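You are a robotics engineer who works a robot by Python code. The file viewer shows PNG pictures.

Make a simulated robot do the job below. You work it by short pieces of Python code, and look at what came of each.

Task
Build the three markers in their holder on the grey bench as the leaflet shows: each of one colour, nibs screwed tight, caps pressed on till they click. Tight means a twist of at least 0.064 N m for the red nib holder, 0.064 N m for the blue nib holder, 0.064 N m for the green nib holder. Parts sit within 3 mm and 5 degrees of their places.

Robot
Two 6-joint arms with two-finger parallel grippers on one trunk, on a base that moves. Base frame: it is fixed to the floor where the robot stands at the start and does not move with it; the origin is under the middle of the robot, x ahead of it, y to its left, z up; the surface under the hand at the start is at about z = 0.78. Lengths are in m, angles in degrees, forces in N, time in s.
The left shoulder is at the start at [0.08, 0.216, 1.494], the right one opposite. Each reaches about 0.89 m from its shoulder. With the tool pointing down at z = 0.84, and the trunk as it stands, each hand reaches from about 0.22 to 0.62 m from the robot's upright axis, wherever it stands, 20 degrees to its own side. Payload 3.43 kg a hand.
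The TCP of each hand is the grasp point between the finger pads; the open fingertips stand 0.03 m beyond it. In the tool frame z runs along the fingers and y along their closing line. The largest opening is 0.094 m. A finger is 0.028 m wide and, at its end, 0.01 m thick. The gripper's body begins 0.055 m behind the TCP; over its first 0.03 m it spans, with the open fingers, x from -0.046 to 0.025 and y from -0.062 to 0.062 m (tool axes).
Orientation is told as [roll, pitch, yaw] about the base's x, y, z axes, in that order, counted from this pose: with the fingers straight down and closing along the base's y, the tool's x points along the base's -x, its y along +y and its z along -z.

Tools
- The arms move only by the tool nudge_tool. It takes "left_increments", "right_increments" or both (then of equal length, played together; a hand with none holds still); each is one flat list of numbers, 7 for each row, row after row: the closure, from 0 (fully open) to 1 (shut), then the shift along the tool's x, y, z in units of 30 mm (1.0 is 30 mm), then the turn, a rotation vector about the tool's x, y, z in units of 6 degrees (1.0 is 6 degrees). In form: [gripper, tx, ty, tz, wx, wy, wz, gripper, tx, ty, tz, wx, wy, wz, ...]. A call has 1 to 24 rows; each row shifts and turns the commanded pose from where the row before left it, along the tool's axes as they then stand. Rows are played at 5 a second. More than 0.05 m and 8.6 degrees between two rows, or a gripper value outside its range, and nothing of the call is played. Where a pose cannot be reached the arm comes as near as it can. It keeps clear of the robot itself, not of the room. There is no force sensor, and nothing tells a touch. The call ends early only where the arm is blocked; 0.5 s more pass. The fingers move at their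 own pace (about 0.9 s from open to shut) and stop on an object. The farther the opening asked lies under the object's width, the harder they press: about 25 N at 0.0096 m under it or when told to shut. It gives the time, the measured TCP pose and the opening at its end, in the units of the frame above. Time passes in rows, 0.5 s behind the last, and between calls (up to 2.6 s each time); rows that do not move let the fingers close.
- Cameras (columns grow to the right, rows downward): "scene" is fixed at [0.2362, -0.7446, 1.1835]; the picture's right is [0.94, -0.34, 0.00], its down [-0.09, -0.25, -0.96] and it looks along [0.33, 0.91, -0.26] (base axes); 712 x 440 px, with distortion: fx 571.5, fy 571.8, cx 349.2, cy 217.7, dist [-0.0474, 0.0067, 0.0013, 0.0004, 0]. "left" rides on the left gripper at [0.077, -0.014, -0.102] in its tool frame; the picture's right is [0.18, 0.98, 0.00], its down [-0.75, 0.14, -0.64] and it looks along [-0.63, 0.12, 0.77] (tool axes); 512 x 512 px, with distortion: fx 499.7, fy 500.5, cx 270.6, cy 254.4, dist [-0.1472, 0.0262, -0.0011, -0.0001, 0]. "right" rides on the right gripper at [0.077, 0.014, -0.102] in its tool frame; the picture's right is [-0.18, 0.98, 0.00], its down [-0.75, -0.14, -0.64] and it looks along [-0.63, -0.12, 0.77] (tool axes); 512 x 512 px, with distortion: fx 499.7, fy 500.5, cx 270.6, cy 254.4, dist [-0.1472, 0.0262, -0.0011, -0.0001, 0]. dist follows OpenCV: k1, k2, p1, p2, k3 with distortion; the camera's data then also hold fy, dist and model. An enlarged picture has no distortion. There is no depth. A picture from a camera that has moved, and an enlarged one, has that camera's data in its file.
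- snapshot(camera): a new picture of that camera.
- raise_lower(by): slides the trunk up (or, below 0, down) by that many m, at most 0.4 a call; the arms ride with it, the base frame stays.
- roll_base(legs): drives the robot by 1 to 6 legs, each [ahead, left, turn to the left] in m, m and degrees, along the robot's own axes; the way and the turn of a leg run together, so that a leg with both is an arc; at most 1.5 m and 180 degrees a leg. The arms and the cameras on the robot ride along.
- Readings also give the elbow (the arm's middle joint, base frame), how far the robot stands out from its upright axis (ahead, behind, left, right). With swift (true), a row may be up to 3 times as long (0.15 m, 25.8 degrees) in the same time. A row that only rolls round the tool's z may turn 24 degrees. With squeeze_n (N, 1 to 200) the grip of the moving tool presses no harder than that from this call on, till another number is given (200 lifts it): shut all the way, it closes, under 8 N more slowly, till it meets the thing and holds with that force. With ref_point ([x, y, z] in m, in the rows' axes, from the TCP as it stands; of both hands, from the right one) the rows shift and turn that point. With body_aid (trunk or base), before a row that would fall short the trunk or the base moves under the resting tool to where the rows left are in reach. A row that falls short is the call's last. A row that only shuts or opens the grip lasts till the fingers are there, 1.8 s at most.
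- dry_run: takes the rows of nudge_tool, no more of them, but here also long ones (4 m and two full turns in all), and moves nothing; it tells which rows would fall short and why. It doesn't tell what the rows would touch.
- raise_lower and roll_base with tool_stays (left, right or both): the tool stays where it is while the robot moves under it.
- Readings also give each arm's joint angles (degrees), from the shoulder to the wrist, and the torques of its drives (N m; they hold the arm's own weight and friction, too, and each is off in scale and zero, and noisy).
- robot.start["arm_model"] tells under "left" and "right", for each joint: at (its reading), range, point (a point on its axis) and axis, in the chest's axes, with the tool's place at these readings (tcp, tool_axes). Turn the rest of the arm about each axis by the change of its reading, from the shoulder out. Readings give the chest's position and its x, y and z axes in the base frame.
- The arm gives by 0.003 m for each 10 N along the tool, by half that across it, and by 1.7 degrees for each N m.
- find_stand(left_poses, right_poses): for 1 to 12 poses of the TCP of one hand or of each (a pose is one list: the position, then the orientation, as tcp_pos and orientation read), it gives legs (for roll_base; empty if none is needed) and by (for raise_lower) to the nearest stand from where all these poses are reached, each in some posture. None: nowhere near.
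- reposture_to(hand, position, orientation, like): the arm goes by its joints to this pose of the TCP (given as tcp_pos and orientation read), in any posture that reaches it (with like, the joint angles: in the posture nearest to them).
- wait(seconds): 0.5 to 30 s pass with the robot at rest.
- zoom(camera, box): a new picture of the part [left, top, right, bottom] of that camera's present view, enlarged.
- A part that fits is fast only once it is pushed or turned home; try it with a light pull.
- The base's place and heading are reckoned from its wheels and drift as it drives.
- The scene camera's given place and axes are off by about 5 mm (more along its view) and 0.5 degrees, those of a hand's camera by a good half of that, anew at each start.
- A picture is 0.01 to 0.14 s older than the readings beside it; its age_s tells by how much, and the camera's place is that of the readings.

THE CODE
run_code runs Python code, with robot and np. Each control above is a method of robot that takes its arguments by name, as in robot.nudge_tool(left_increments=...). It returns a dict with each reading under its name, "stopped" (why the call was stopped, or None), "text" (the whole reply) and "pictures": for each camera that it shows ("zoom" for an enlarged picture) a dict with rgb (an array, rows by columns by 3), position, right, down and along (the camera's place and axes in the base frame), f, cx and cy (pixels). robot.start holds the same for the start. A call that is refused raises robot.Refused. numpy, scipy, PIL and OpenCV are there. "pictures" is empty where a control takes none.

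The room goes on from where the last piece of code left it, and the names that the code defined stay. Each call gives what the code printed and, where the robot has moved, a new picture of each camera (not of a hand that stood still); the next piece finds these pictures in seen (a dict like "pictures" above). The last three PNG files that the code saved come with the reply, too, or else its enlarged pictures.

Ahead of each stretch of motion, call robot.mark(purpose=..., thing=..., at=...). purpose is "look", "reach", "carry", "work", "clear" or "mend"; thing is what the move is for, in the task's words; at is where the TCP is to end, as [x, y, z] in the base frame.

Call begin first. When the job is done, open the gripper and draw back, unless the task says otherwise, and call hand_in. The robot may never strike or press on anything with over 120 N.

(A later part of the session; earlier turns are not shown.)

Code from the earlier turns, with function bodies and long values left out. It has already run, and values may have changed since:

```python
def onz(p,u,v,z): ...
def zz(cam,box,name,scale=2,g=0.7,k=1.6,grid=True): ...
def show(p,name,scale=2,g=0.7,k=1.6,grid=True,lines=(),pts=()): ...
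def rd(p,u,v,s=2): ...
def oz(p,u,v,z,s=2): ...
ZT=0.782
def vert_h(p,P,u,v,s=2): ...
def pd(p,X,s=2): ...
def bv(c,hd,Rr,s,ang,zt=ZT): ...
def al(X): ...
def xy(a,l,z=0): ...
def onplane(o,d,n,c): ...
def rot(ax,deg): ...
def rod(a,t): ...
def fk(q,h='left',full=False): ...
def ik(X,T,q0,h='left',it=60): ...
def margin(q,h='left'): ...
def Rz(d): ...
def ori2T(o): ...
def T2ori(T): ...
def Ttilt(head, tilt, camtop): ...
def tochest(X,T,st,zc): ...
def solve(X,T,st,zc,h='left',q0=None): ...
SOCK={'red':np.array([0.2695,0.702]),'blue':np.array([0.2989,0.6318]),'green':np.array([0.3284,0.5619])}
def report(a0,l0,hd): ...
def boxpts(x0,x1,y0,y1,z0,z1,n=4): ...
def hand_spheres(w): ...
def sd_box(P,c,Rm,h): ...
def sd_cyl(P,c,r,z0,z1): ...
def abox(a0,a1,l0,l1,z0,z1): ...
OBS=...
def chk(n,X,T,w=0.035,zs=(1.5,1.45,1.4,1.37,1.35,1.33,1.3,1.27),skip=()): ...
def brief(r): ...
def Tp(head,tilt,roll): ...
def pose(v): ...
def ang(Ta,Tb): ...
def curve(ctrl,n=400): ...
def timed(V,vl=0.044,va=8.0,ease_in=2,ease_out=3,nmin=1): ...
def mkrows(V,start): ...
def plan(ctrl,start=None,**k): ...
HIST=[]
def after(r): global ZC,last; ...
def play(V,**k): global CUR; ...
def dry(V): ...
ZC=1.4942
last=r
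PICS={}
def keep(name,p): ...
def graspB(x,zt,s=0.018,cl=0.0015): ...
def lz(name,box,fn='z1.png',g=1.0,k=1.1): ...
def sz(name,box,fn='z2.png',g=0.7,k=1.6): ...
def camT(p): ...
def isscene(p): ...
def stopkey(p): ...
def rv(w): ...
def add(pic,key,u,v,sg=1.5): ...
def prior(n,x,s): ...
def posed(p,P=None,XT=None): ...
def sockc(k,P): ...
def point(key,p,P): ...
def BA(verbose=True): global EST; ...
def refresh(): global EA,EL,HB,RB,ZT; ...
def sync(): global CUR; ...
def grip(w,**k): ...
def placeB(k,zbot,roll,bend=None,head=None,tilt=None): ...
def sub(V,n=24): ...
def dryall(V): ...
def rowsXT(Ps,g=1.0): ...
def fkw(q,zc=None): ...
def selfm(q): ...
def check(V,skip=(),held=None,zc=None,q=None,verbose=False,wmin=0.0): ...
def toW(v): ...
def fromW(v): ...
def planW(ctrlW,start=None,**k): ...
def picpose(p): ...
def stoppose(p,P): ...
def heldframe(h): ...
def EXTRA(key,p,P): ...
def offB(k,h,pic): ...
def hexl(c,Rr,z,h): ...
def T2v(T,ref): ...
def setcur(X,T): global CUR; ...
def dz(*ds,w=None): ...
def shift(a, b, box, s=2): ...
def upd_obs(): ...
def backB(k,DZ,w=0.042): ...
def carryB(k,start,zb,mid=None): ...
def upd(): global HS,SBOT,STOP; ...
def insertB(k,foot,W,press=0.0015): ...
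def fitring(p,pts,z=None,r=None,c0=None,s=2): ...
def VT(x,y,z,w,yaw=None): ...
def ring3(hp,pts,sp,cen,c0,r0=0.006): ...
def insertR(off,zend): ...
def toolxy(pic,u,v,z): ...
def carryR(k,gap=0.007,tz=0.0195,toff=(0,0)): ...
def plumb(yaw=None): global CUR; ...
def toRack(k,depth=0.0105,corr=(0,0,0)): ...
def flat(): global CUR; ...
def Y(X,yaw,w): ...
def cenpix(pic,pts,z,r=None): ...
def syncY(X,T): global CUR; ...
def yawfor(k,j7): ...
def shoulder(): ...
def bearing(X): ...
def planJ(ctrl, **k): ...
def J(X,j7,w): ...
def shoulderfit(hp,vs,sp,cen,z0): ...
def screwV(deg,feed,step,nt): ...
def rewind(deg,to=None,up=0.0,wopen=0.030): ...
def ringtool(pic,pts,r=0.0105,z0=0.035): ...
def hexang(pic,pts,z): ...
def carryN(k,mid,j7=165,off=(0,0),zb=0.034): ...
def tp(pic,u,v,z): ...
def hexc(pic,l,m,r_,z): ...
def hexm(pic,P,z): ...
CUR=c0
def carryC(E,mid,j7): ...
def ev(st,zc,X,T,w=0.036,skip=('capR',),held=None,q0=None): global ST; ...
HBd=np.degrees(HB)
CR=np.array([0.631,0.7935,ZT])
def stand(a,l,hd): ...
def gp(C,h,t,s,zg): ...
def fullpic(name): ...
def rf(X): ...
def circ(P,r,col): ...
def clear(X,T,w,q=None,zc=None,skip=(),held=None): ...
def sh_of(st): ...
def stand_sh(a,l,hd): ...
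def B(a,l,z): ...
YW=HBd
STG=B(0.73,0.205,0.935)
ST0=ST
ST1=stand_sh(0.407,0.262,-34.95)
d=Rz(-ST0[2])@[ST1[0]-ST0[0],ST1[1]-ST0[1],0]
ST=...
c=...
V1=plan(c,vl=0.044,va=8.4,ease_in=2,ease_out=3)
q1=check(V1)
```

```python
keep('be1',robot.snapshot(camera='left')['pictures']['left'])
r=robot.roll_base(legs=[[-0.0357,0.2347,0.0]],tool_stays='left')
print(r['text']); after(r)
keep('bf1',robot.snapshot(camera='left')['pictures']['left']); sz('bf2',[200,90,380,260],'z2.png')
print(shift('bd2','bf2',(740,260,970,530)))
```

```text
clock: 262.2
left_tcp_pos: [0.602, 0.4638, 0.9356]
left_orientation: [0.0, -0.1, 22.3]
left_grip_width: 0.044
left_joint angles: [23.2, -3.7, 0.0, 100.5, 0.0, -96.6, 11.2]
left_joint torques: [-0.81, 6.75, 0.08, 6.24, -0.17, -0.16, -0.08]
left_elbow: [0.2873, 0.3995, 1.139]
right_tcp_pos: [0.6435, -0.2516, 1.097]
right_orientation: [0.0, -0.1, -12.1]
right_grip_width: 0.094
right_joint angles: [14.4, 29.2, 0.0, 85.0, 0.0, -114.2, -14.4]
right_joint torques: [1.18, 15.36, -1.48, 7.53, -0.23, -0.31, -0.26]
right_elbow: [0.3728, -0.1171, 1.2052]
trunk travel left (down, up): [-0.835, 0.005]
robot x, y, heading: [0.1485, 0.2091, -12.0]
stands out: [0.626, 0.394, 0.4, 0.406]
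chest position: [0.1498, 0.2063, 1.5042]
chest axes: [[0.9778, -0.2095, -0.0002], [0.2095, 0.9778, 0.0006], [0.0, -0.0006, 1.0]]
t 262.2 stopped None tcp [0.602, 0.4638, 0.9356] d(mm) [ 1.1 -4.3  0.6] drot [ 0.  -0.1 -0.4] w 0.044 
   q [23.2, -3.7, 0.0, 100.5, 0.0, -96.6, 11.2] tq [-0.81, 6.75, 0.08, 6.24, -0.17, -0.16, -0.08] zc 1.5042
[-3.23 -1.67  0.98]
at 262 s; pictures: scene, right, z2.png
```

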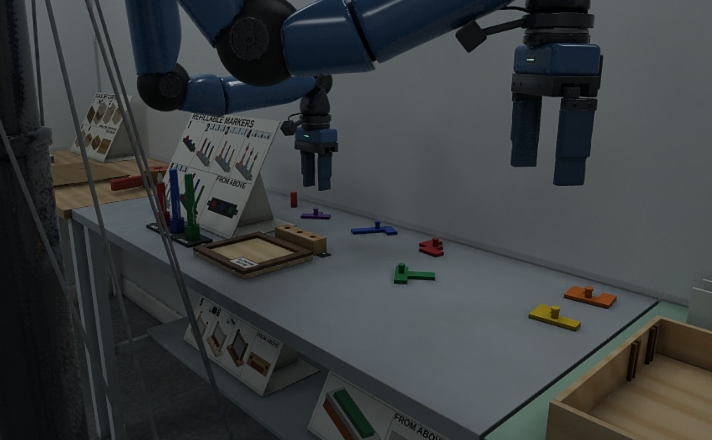

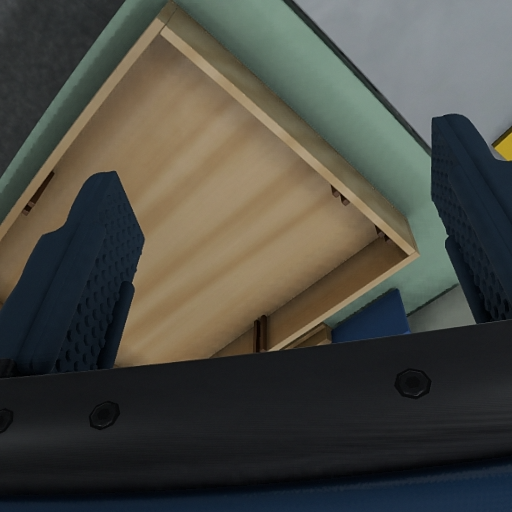

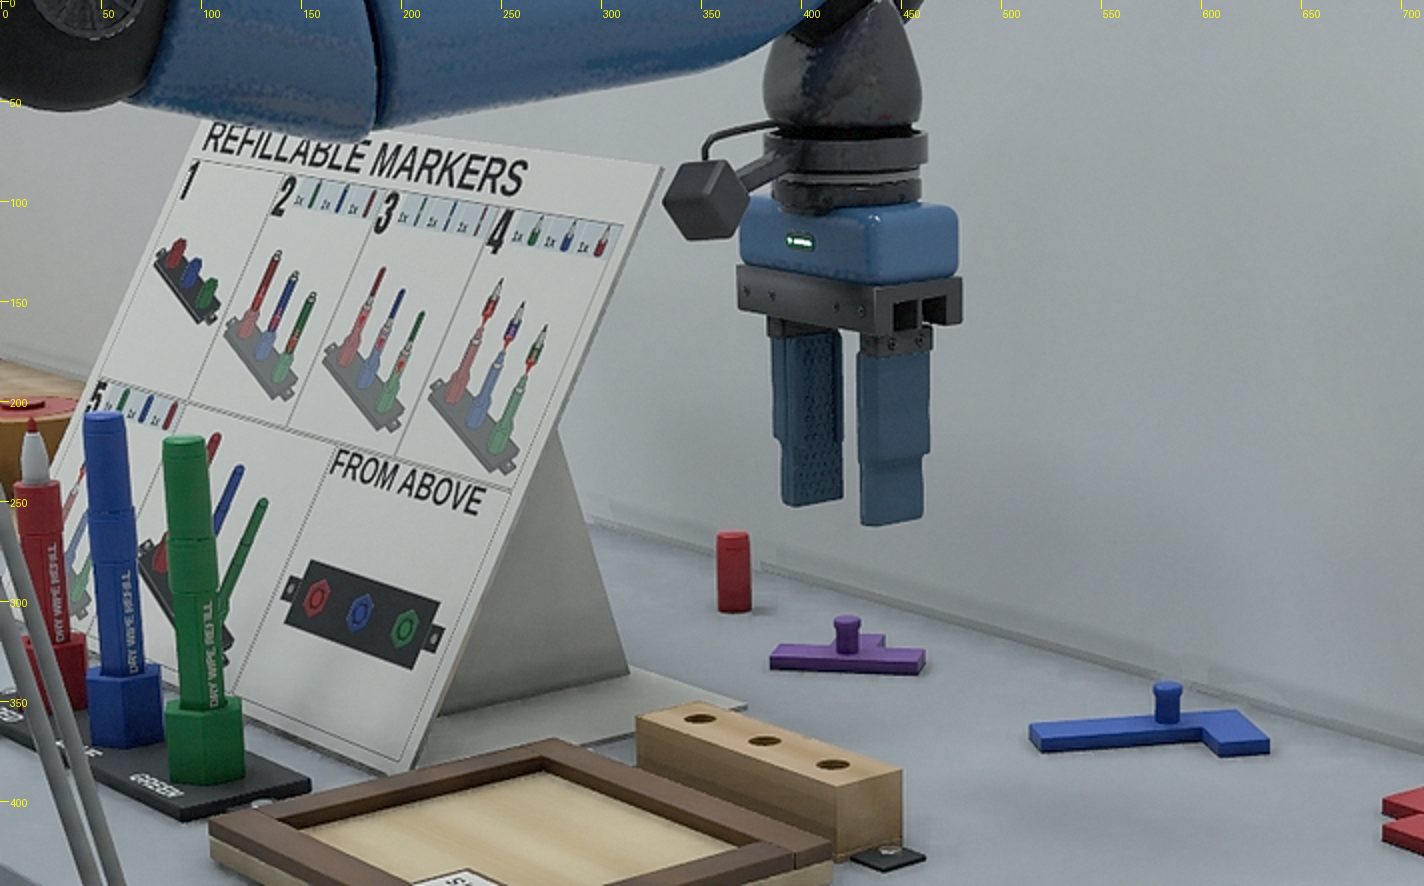

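```python
print('hand cam shift',shift('be1','bf1',(390,380,520,520)),shift('be1','bf1',(950,180,1020,350)))
ST=(0.1498,0.2063,-12.09)
q=np.array(last['left_joint angles']); x,t=fk(q); Xm=Rz(ST[2])@x+[ST[0],ST[1],ZC]; print('fk',Xm,last['left_tcp_pos'],'shoulder',sh_of(ST))
e=[]
for c_,r_ in HIST[-12:-1]:
    x,t=fk(np.array(r_['left_joint angles'])); A=np.array(r_['chest axes']); e.append(A.T@x+r_['chest position']-r_['left_tcp_pos'])
print((np.array(e)*1e3).round(1))
syncY(np.array(last['left_tcp_pos']),ori2T(last['left_orientation']))
V2=plan([Y(B(0.872,0.215,0.925),YW,0.044),Y(B(0.876,0.40,0.905),YW,0.044),Y(B(0.884,0.485,0.895),YW,0.044),Y(B(0.885,0.488,0.876),YW,0.044)],vl=0.04)
q=check(V2,verbose=True); dryall(V2)
print(robot.dry_run(left_increments=mkrows([Y(np.r_[CR[:2],0.871],YW,0.044)],CUR))['text'])
print(robot.dry_run(left_increments=mkrows([Y(np.r_[CR[:2],0.866],YW,0.044)],CUR))['text'])
```

```text
hand cam shift [-7.91 -4.07  1.  ] [-7.95 -2.4   0.99]
fk [0.6006 0.4648 0.9362] [0.602, 0.4638, 0.9356] shoulder [0.4062 0.2642]
[[ 0.   0.1  1. ]
 [ 0.7  0.5 -0.8]
 [ 0.7  1.   0.4]
 [ 0.  -0.5 -0.7]
 [-1.2 -0.8 -0.2]
 [-0.3 -1.1 -0.8]
 [-1.2 -0.6  0.3]
 [ 1.4 -0.5  0.5]
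 [ 0.   0.3 -0.3]
 [-0.2 -0.2  0. ]
 [ 1.1  0.6 -0.9]]
resync [ 1.1 -4.3  0.6] -0.4 tilt 0.1
[ 0.612  0.47   0.935 22.335  0.     0.     0.044] [ 24.  -2.   0.  98.  -0. -96.  11.] leaflet 0.064
[ 0.633  0.484  0.933 22.405  0.     0.     0.044] [ 25.   2.   0.  94.  -0. -96.   9.] leaflet 0.06
[ 0.661  0.508  0.929 22.506  0.     0.     0.044] [ 28.   7.   0.  87.  -0. -94.   7.] leaflet 0.065
[ 0.683  0.538  0.925 22.598  0.     0.     0.044] [ 31.  12.   0.  79.  -0. -92.   4.] wall 0.075
[ 0.694  0.572  0.921 22.667  0.     0.     0.044] [ 34.  16.   0.  73.  -0. -89.   0.] wall 0.05
[ 0.692  0.609  0.916 22.698  0.     0.     0.044] [ 39.  19.   0.  68.  -0. -87.  -4.] wall 0.039
[ 0.679  0.643  0.912 22.7    0.     0.     0.044] [ 43.  20.   0.  66.  -0. -86.  -8.] leaflet 0.033
[ 0.666  0.678  0.908 22.7    0.     0.     0.044] [ 47.  22.   0.  63.  -0. -84. -13.] leaflet 0.035
[ 0.653  0.712  0.904 22.7    0.     0.     0.044] [ 51.  24.   0.  58.  -0. -82. -17.] wall 0.035
[ 0.641  0.747  0.9   22.7    0.     0.     0.044] [ 55.  28.   0.  52.  -0. -79. -21.] wall 0.032
[ 0.633  0.773  0.894 22.7    0.     0.     0.044] [ 58.  31.   0.  44.  -0. -76. -23.] wall 0.029
[ 0.629  0.788  0.884 22.7    0.     0.     0.044] [ 60.  35.   0.  35.  -0. -71. -25.] wall 0.028
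[ 0.628  0.792  0.876 22.7    0.     0.     0.044] [ 60.  38.   0.  29.  -0. -67. -25.] capR 0.023
rows 13 ikerr 0.0000 margins [ 47.  64.  27. 164.  19. 147.] self 21.8 dq 9 qend [ 60.  38.   0.  29.  -0. -67. -25.] [('capR', 0.023), ('wall', 0.027), ('leaflet', 0.033), ('table', 0.065)]
   DRY: every row is in reach
every row is in reach
every row is in reach
at 262 s; pictures: scene
```

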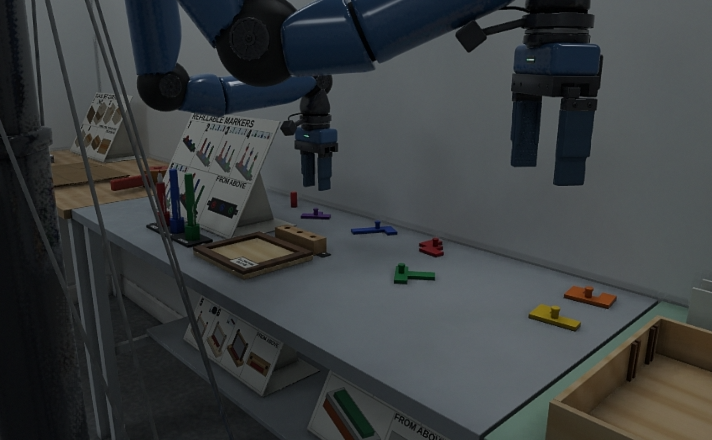

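```python
for z1,z2 in [(0.925,0.905),(0.95,0.94),(0.97,0.96),(0.88,0.88)]:
    V2=plan([Y(B(0.874,0.215,z1),YW,0.044),Y(B(0.877,0.40,z2),YW,0.044),Y(B(0.884,0.485,0.895),YW,0.044),Y(B(0.885,0.487,0.875),YW,0.044)],vl=0.012)
    print(z1,z2); check(V2)
```

```text
0.925 0.905
rows 36 ikerr 0.0000 margins [ 47.  63.  26. 164.  18. 147.] self 21.1 dq 5 qend [ 60.  38.   0.  28.  -0. -66. -25.] [('capR', 0.021), ('wall', 0.027), ('leaflet', 0.034), ('table', 0.064)]
0.95 0.94
rows 36 ikerr 0.0000 margins [ 47.  63.  26. 164.  18. 147.] self 21.1 dq 5 qend [ 60.  38.   0.  28.  -0. -66. -25.] [('capR', 0.021), ('wall', 0.027), ('leaflet', 0.032), ('table', 0.064)]
0.97 0.96
rows 38 ikerr 0.0000 margins [ 47.  63.  26. 164.  17. 147.] self 21.1 dq 5 qend [ 60.  38.   0.  28.  -0. -66. -25.] [('capR', 0.021), ('wall', 0.027), ('leaflet', 0.035), ('table', 0.064)]
0.88 0.88
rows 36 ikerr 0.0000 margins [ 47.  63.  26. 164.  19. 147.] self 21.1 dq 5 qend [ 60.  38.   0.  28.  -0. -66. -25.] [('capR', 0.021), ('wall', 0.027), ('leaflet', 0.028), ('purpleknob', 0.042)]
at 262 s; pictures: none, as the robot has not moved
```

```python
V2=plan([Y(B(0.876,0.205,0.925),YW,0.044),Y(B(0.878,0.40,0.907),YW,0.044),Y(B(0.884,0.485,0.897),YW,0.044),Y(B(0.885,0.487,0.876),YW,0.044)],vl=0.034)
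check(V2); print([al(v[:3]).round(3) for v in V2])
n=int(np.argmax([al(v[:3])[1]>0.285 for v in V2])); Va=np.r_[V2[:n],[V2[n-1]+0.6*(V2[n]-V2[n-1])],[V2[n]]]
r=play(Va,squeeze_n=25)
sz('bg2',[230,60,400,230],'z2.png')
```

```text
rows 15 ikerr 0.0000 margins [ 47.  64.  27. 164.  19. 147.] self 21.9 dq 8 qend [ 60.  38.   0.  29.  -0. -67. -25.] [('capR', 0.022), ('wall', 0.027), ('leaflet', 0.036), ('table', 0.065)]
[array([0.745, 0.196, 0.935]), array([0.766, 0.199, 0.933]), array([0.797, 0.206, 0.93 ]), array([0.826, 0.218, 0.927]), array([0.851, 0.236, 0.924]), array([0.869, 0.262, 0.92 ]), array([0.877, 0.293, 0.917]), array([0.877, 0.324, 0.914]), array([0.878, 0.356, 0.911]), array([0.879, 0.387, 0.908]), array([0.88 , 0.419, 0.905]), array([0.882, 0.45 , 0.901]), array([0.883, 0.473, 0.894]), array([0.885, 0.485, 0.884]), array([0.885, 0.487, 0.876])]
t 264.3 stopped None tcp [0.6968, 0.6079, 0.9173] d(mm) [ 1.1 -0.3  0.4] drot [ 0.1 -0.2  0.1] w 0.044 
   q [38.4, 19.2, 0.0, 68.3, 0.0, -87.3, -3.5] tq [0.03, 14.47, 0.2, 6.14, -0.23, -0.19, -0.11] zc 1.502
at 264 s; pictures: scene, left, z2.png
```

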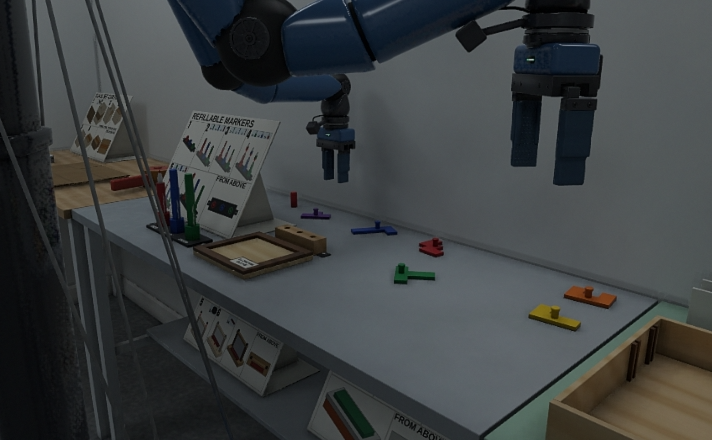

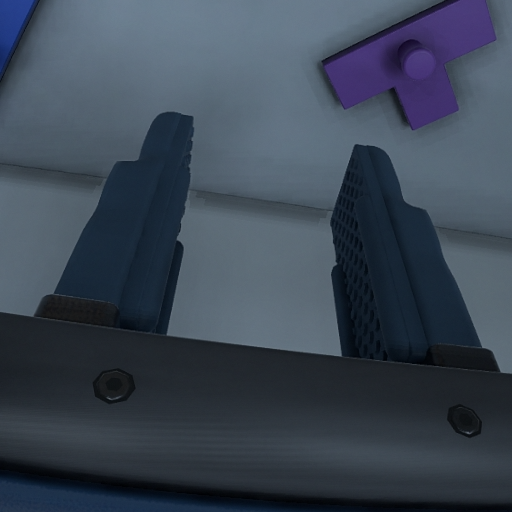

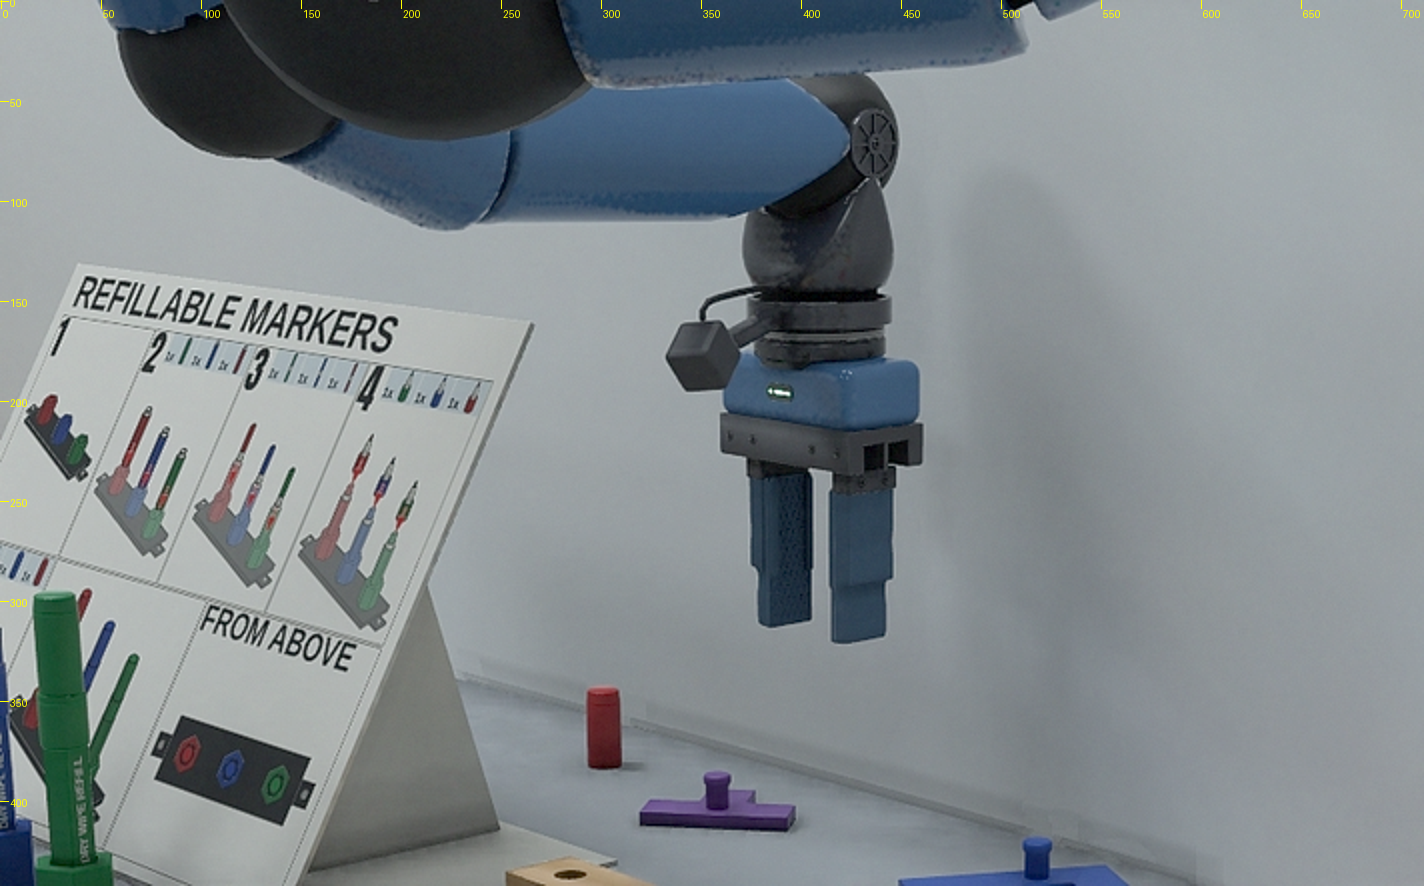

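```python
keep('bg1',seen['left']); p=posed(PICS['bg1']); wa=[al(onz(p,u,v,ZT)).round(4) for u,v in [(0,163),(195,190),(325,210),(511,238)]]; print(wa)
if min(w[0] for w in wa)>0.952:
    Vb=np.r_[[V2[n]+0.4*(V2[n+1]-V2[n])],V2[n+1:]]
    r=play(Vb,squeeze_n=25)
    lz('bh1',[180,10,360,190],'z1.png'); sz('bh2',[210,60,380,230],'z2.png')
```

```text
[array([0.9593, 0.1563, 0.7812]), array([0.9584, 0.2657, 0.7812]), array([0.9583, 0.3397, 0.7812]), array([0.9563, 0.4583, 0.7812])]
t 266.6 stopped None tcp [0.6292, 0.7921, 0.8768] d(mm) [0.7 1.3 0.8] drot [ 0.1 -0.2  0.1] w 0.044 
   q [60.0, 36.8, 0.0, 31.2, 0.1, -67.8, -25.2] tq [-0.8, 17.54, 0.19, 5.42, -0.19, -0.22, -0.12] zc 1.502
at 267 s; pictures: scene, left, z1.png, z2.png
```

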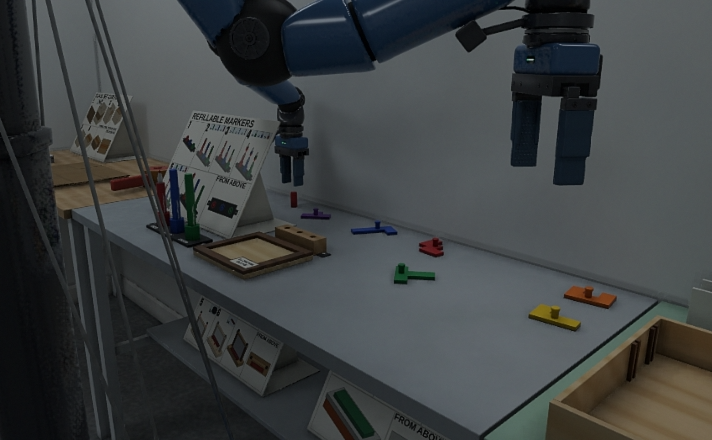

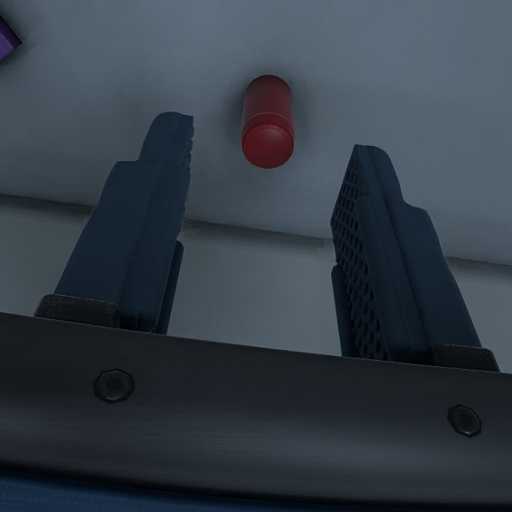

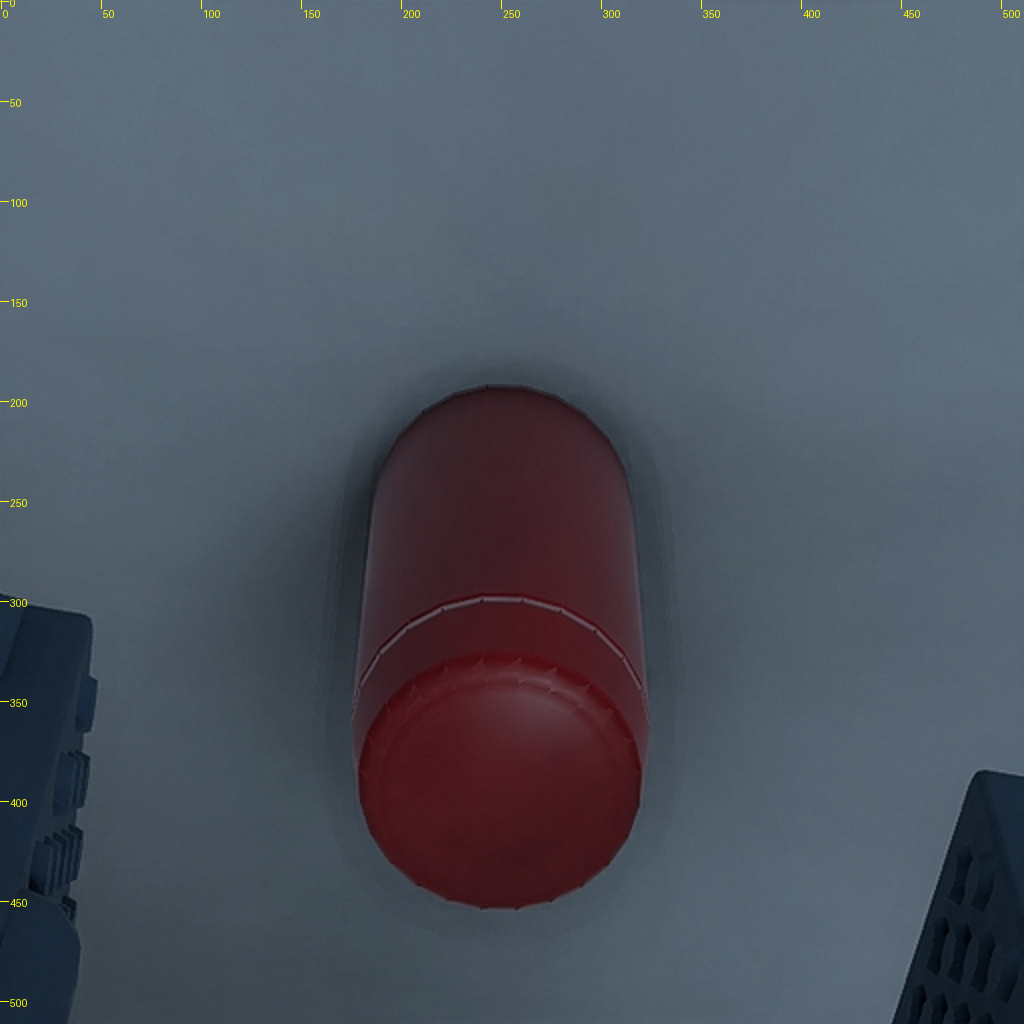

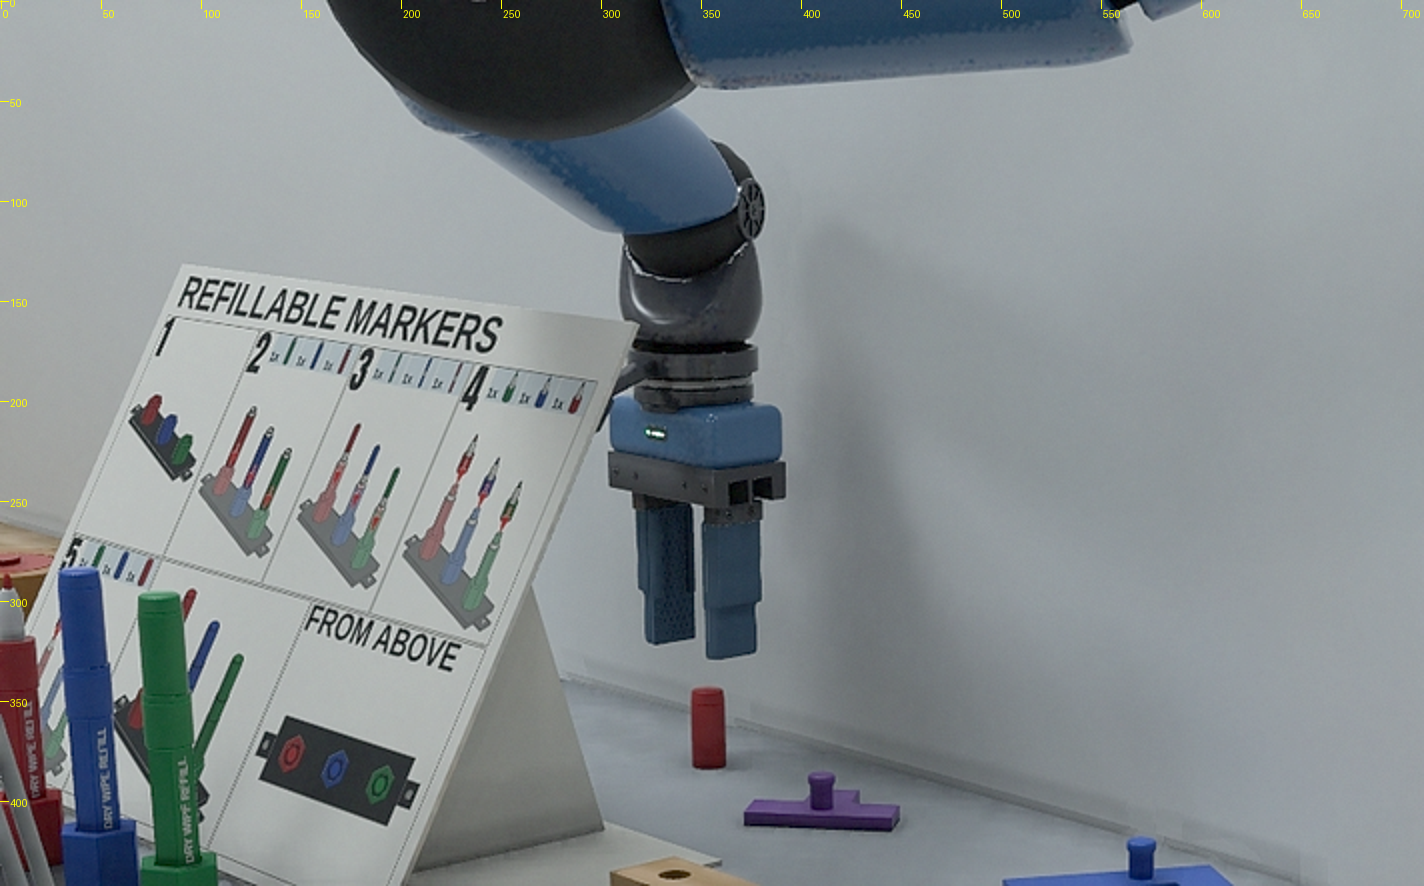

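```python
bot=[(487,384),(523,385),(557,394),(588,412),(612,440),(628,474),(453,393),(422,411),(396,439),(379,472)]
ln=[(483,599),(523,600),(562,610),(596,630),(623,656),(443,609),(408,627),(379,653)]
b=ringtool('bh1',bot,0.0095,0.0957); a=ringtool('bh1',ln,0.0095,0.0957-0.0365); cenpix('bh1',bot,ZT)
X,T=pose(CUR); d=T@np.r_[(a[:2]+b[:2])/2,0]; print(d)
for zh in (0.874,0.870,0.866,0.863):
    v=np.array(Y(np.r_[CUR[:2]+d[:2],ZT+0.047],YW,0.044)); print(zh); check(np.array([v]),zc=ZC-(zh-ZT-0.047),skip=('table','capR'))
    print(robot.dry_run(left_increments=mkrows([Y(np.r_[CUR[:2]+d[:2],zh],YW,0.044)],CUR))['text'])
x,t=fk(np.array(last['left_joint angles'])); print(Rz(ST[2])@x+[ST[0],ST[1],ZC],last['left_tcp_pos'],last['chest position'])
```

```text
free [-0.0036  0.0009  0.0944] with z fixed [-0.004  0.001]
  free [-0.0033  0.0008  0.0575] with z fixed [-0.004   0.0009]
   bh1 [0.6328 0.7947 0.0095] res 0.07 mm
[0.0033 0.0024 0.    ]
0.874
rows 1 ikerr 0.0000 margins [ 47.  84.  23. 164.  50. 147.] self 53.4 dq 6 qend [ 60.  40.   0.  25.  -0. -65. -25.] [('leaflet', 0.022), ('wall', 0.023), ('purple', 0.039), ('purpleknob', 0.062)]
every row is in reach
0.87
rows 1 ikerr 0.0000 margins [ 47.  82.  18. 164.  53. 147.] self 55.3 dq 11 qend [ 60.  42.   0.  20.  -0. -62. -25.] [('wall', 0.023), ('leaflet', 0.03), ('purple', 0.039), ('purpleknob', 0.062)]
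every row is in reach
0.866
rows 1 ikerr 0.0013 margins [ 47.  79.  12. 164.  57. 147.] self 58.1 dq 17 qend [ 60.  45.   0.  14.  -0. -58. -25.] [('wall', 0.023), ('leaflet', 0.039), ('purple', 0.039), ('purpleknob', 0.062)]
every row is in reach
0.863
rows 1 ikerr 0.0029 margins [ 47.  72.  -4. 164.  66. 147.] self 65.3 dq 33 qend [ 60.  52.   0.  -2.  -0. -49. -25.] [('wall', 0.023), ('purple', 0.039), ('leaflet', 0.059), ('purpleknob', 0.062)]
every row is in reach
[0.627  0.7919 0.8759] [0.6292, 0.7921, 0.8768] [0.151, 0.2048, 1.502]
at 267 s; pictures: scene
```

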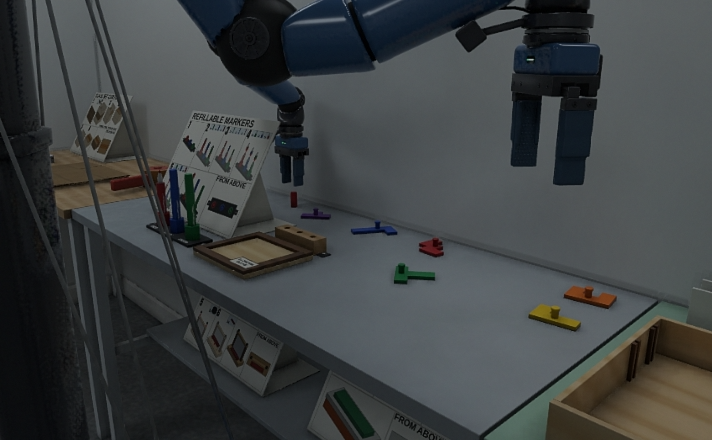

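```python
G=np.r_[CUR[:2]+d[:2],0.8715]
r=play(plan([Y(G,YW,0.034)],vl=0.01,ease_in=1,ease_out=1),squeeze_n=25)
by=float(ZT+0.047-r['left_tcp_pos'][2]); q=np.array(r['left_joint angles']); print('by',by)
x,t=fk(q); Xm=Rz(ST[2])@x+[ST[0],ST[1],ZC+by]; cl=clear(Xm,Rz(ST[2])@t,0.034,q,ZC+by,('table',)); print(cl[:4], np.array(r['left_tcp_pos'][:2])-[0.6328,0.7947])
if dict(cl)['leaflet']>0.018 and np.linalg.norm(np.array(r['left_tcp_pos'][:2])-[0.6328,0.7947])<0.004:
    r=robot.raise_lower(by=by); CUR[2]+=by; after(r)
    lz('bi1',[180,50,360,230],'z1.png'); sz('bi2',[210,60,380,230],'z2.png')
```

```text
t 267.5 stopped None tcp [0.6318, 0.7938, 0.8723] d(mm) [-0.   0.6  0.8] drot [ 0.1 -0.2  0.1] w 0.0339 
   q [59.8, 40.8, 0.0, 22.3, 0.0, -63.0, -25.0] tq [-0.18, 18.05, -0.05, 4.77, -0.08, -0.2, -0.15] zc 1.502
by -0.044147448002789025
[('capR', 0.006240649398001183), ('wall', 0.024084065215672606), ('leaflet', 0.024469881857092098), ('purple', 0.04467647723089941)] [-0.001  -0.0009]
t 268.7 stopped None tcp [0.6324, 0.7943, 0.8285] d(mm) [0.6 1.1 1.1] drot [ 0.1 -0.2  0.1] w 0.0339 
   q [59.9, 40.7, 0.0, 22.6, 0.1, -63.1, -25.0] tq [-0.19, 17.86, -0.24, 4.42, -0.19, -0.22, -0.12] zc 1.4595
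at 269 s; pictures: scene, right, left, z1.png, z2.png
```

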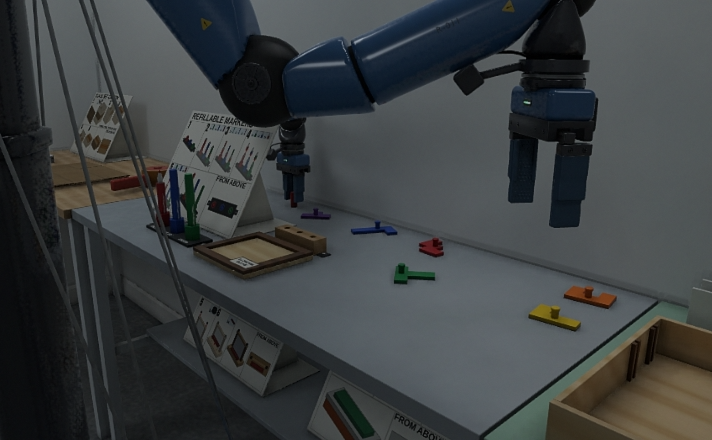

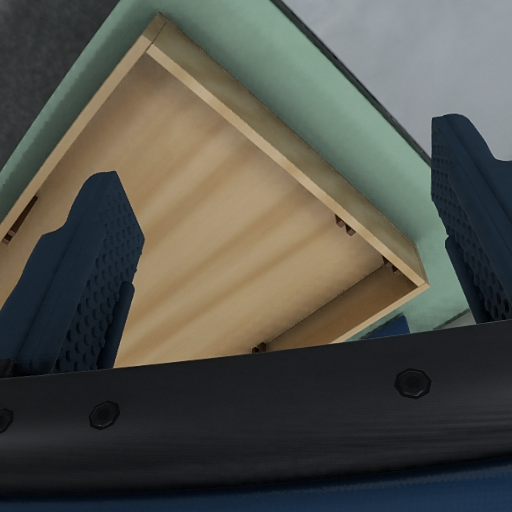

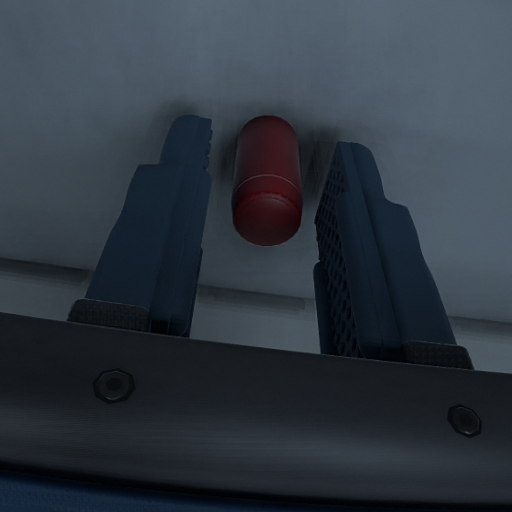

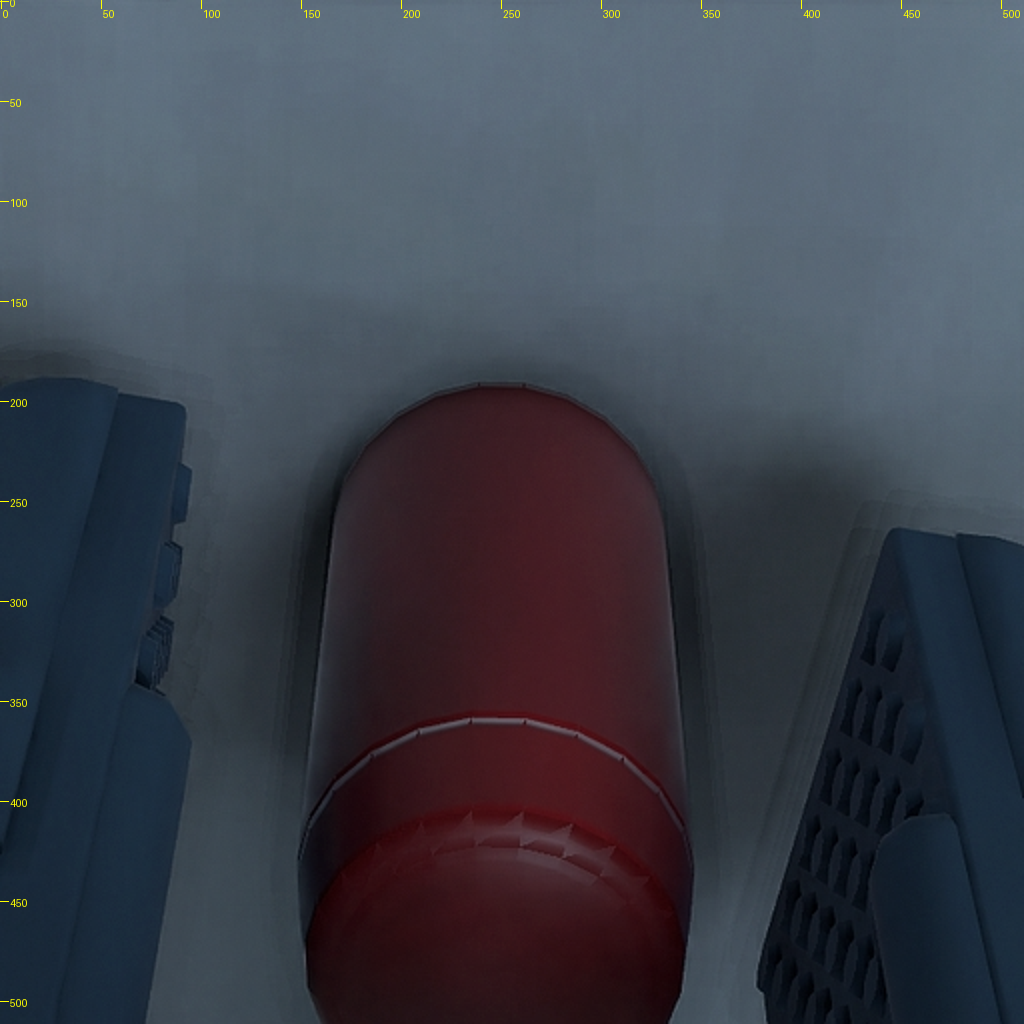

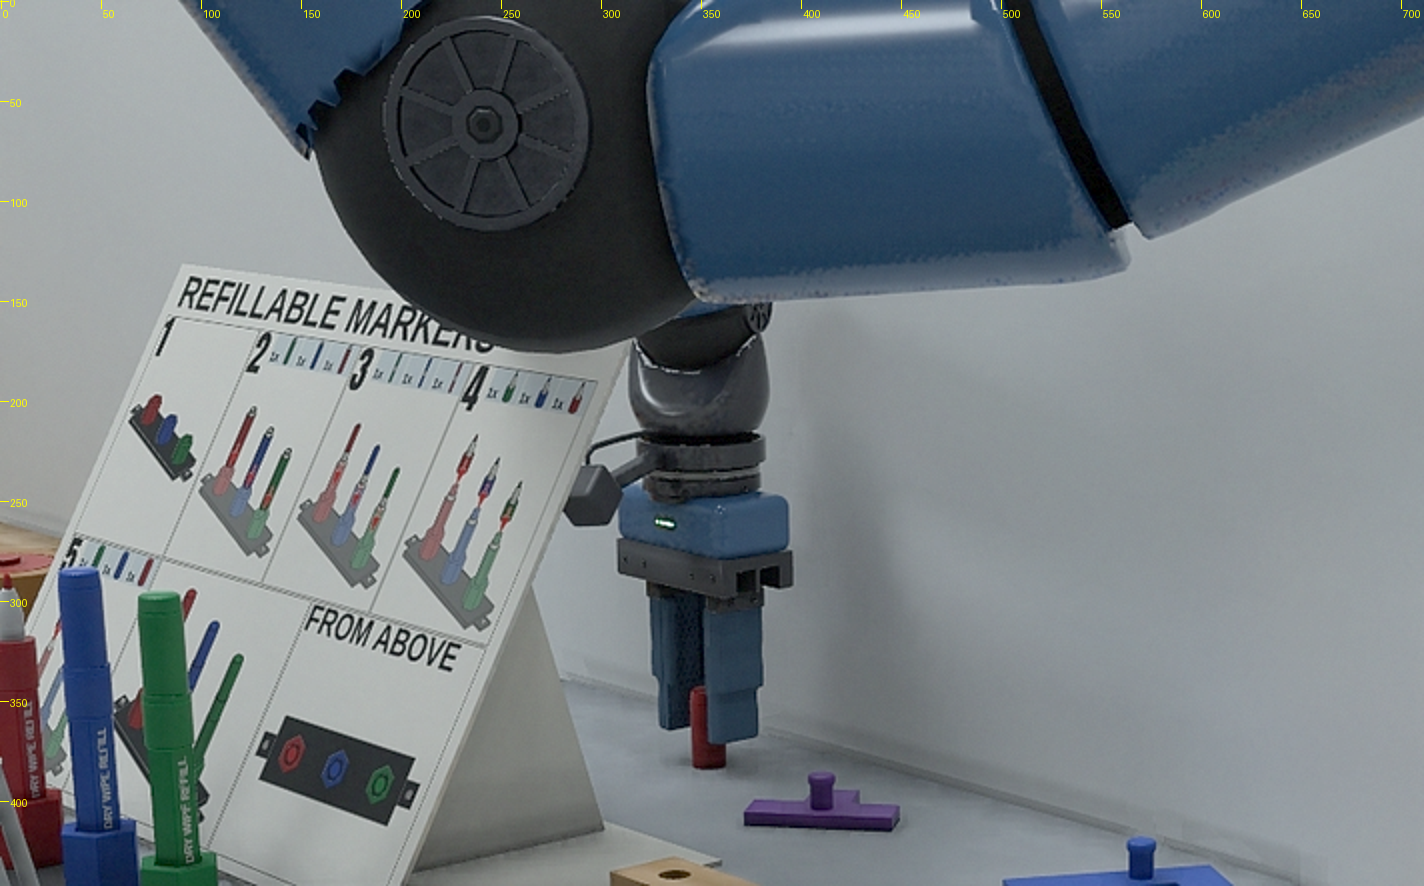

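```python
r=grip(0,squeeze_n=25)
robot.mark(purpose='carry',thing='red cap',at=[0.2714,0.6947,0.943])
if 0.016<r['left_grip_width']<0.021:
    r=robot.raise_lower(by=0.043); CUR[2]+=0.043; after(r)
    lz('bj1',[180,50,360,230],'z1.png'); sz('bj2',[120,130,240,245],'z2.png')
print(last['text'])
OBS.pop('capR',None)
heldC=(np.array([[0,0,0.038],[0,0,0.025],[0,0,0.012]]),0.0095)
E=np.r_[SOCK['red'],0.9785]
c=[Y(B(0.880,0.475,0.905),YW,0),Y(B(0.878,0.36,0.915),YW,0),Y(B(0.876,0.205,0.925),YW,0),Y(B(0.735,0.17,0.95),YW+5,0),Y(B(0.655,0.215,0.975),YW+15,0),Y(B(0.62,0.36,0.99),60,0),Y(B(0.575,0.50,1.0),85,0),Y(E+[0,0,0.02],93,0),Y(E,93,0)]
V3=plan(c,vl=0.038,va=8.2); check(V3,held=heldC,wmin=0.019,verbose=True)
```

```text
t 269.4 stopped None tcp [0.6324, 0.7943, 0.8283] d(mm) [0.6 1.1 0.9] drot [ 0.1 -0.2  0.1] w 0.0184 
   q [59.9, 40.6, 0.0, 22.7, 0.1, -63.2, -25.0] tq [-0.48, 18.81, 0.19, 4.21, -0.15, -0.16, -0.14] zc 1.4595
t 270.6 stopped None tcp [0.6324, 0.7933, 0.8707] d(mm) [0.6 0.1 0.3] drot [ 0.  -0.1  0.1] w 0.0184 
   q [59.9, 40.7, 0.0, 22.6, 0.1, -63.1, -25.1] tq [-0.51, 18.6, -0.33, 5.08, -0.11, -0.23, -0.13] zc 1.5017
clock: 270.6
left_tcp_pos: [0.6324, 0.7933, 0.8707]
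left_orientation: [0.0, -0.1, 22.8]
left_grip_width: 0.0184
left_joint angles: [59.9, 40.7, 0.0, 22.6, 0.1, -63.1, -25.1]
left_joint torques: [-0.51, 18.6, -0.33, 5.08, -0.11, -0.23, -0.13]
left_elbow: [0.4508, 0.5963, 1.2501]
right_tcp_pos: [0.6439, -0.2508, 1.0945]
right_orientation: [0.0, 0.0, -12.1]
right_grip_width: 0.094
right_joint angles: [14.4, 29.2, 0.0, 84.9, 0.0, -114.2, -14.4]
right_joint torques: [1.51, 16.19, -1.08, 7.97, -0.27, -0.3, -0.32]
right_elbow: [0.3706, -0.1113, 1.2036]
trunk travel left (down, up): [-0.834, 0.006]
robot x, y, heading: [0.1486, 0.2092, -12.0]
stands out: [0.627, 0.394, 0.73, 0.405]
chest position: [0.1513, 0.2057, 1.5017]
chest axes: [[0.9778, -0.2094, -0.0006], [0.2094, 0.9778, -0.0002], [0.0007, 0.0001, 1.0]]
[ 0.631  0.787  0.881 22.7    0.     0.     0.   ] [ 59.  36.   0.  34.  -0. -70. -24.] wall 0.026
[ 0.635  0.769  0.897 22.7    0.     0.     0.   ] [ 58.  30.   0.  47.  -0. -78. -23.] wall 0.03
[ 0.646  0.735  0.909 22.7    0.     0.     0.   ] [ 54.  26.   0.  57.  -0. -83. -19.] wall 0.033
[ 0.659  0.7    0.912 22.7    0.     0.     0.   ] [ 50.  23.   0.  62.  -0. -85. -15.] wall 0.033
[ 0.673  0.665  0.915 22.7    0.     0.     0.   ] [ 46.  21.   0.  65.  -0. -86. -11.] wall 0.034
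[ 0.687  0.631  0.918 22.7    0.     0.     0.   ] [ 41.  20.   0.  67.  -0. -87.  -6.] wall 0.035
[ 0.701  0.596  0.92  22.701  0.     0.     0.   ] [ 37.  19.   0.  69.  -0. -88.  -2.] wall 0.035
[ 0.71   0.56   0.924 22.911  0.     0.     0.   ] [ 32.  18.   0.  71.  -0. -89.   3.] wall 0.041
[ 0.704  0.523  0.929 23.591  0.     0.     0.   ] [ 28.  15.   0.  77.  -0. -92.   8.] wall 0.06
[ 0.682  0.493  0.935 24.691  0.     0.     0.   ] [ 25.  10.   0.  84.  -0. -95.  12.] wall 0.09
[ 0.653  0.471  0.941 26.047  0.     0.     0.   ] [ 23.   5.   0.  92.  -0. -97.  15.] leaflet 0.083
[ 0.62   0.454  0.949 28.     0.     0.     0.   ] [ 21.  -1.   0. 100.  -0. -99.  19.] leaflet 0.083
[ 0.585  0.446  0.958 30.857  0.     0.     0.   ] [  20.   -6.    0.  107.   -0. -101.   23.] leaflet 0.072
[ 0.549  0.45   0.967 34.867  0.     0.     0.   ] [  22.  -12.    0.  114.   -0. -103.   25.] leaflet 0.051
[ 0.517  0.468  0.975 40.001  0.     0.     0.   ] [  28.  -16.    0.  119.   -0. -103.   25.] leaflet 0.037
[ 0.491  0.494  0.98  45.524  0.     0.     0.   ] [  35.  -19.    0.  122.   -0. -104.   22.] leaflet 0.04
[ 0.468  0.523  0.984 51.119  0.     0.     0.   ] [  44.  -20.    0.  124.   -0. -104.   19.] leaflet 0.029
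[ 0.446  0.553  0.987 56.874  0.     0.     0.   ] [  54.  -19.    0.  124.   -0. -105.   15.] leaflet 0.026
[ 0.422  0.582  0.991 62.827  0.     0.     0.   ] [  63.  -19.    0.  124.   -0. -105.   12.] leaflet 0.034
[ 0.399  0.611  0.994 68.978  0.     0.     0.   ] [  71.  -17.    0.  123.   -0. -106.   10.] leaflet 0.043
[ 0.374  0.64   0.996 75.301  0.     0.     0.   ] [  79.  -14.    0.  122.   -0. -107.    8.] mblue 0.047
[ 0.347  0.666  0.998 81.566  0.     0.     0.   ] [  86.  -12.    0.  120.   -0. -108.    7.] mblue 0.038
[ 0.316  0.686  0.999 87.425  0.     0.     0.   ] [  94.  -10.    0.  118.   -0. -109.    6.] mred 0.038
[ 0.289  0.692  0.997 90.908  0.     0.     0.   ] [  99.   -9.    0.  117.   -0. -108.    4.] mred 0.023
[ 0.274  0.694  0.987 92.736  0.     0.     0.   ] [ 102.   -9.    0.  116.   -0. -106.    3.] mred 0.012
[ 0.271  0.695  0.978 93.     0.     0.     0.   ] [ 102.   -9.    0.  114.   -0. -105.    3.] mred 0.003
rows 26 ikerr 0.0000 margins [  5.  46.  23. 164.   6. 147.] self -6.0 dq 13 qend [ 102.   -9.    0.  114.   -0. -105.    3.] [('mred', 0.003), ('wall', 0.026), ('leaflet', 0.026), ('leafback', 0.038)]
at 271 s; pictures: scene, right, left, z1.png, z2.png
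```

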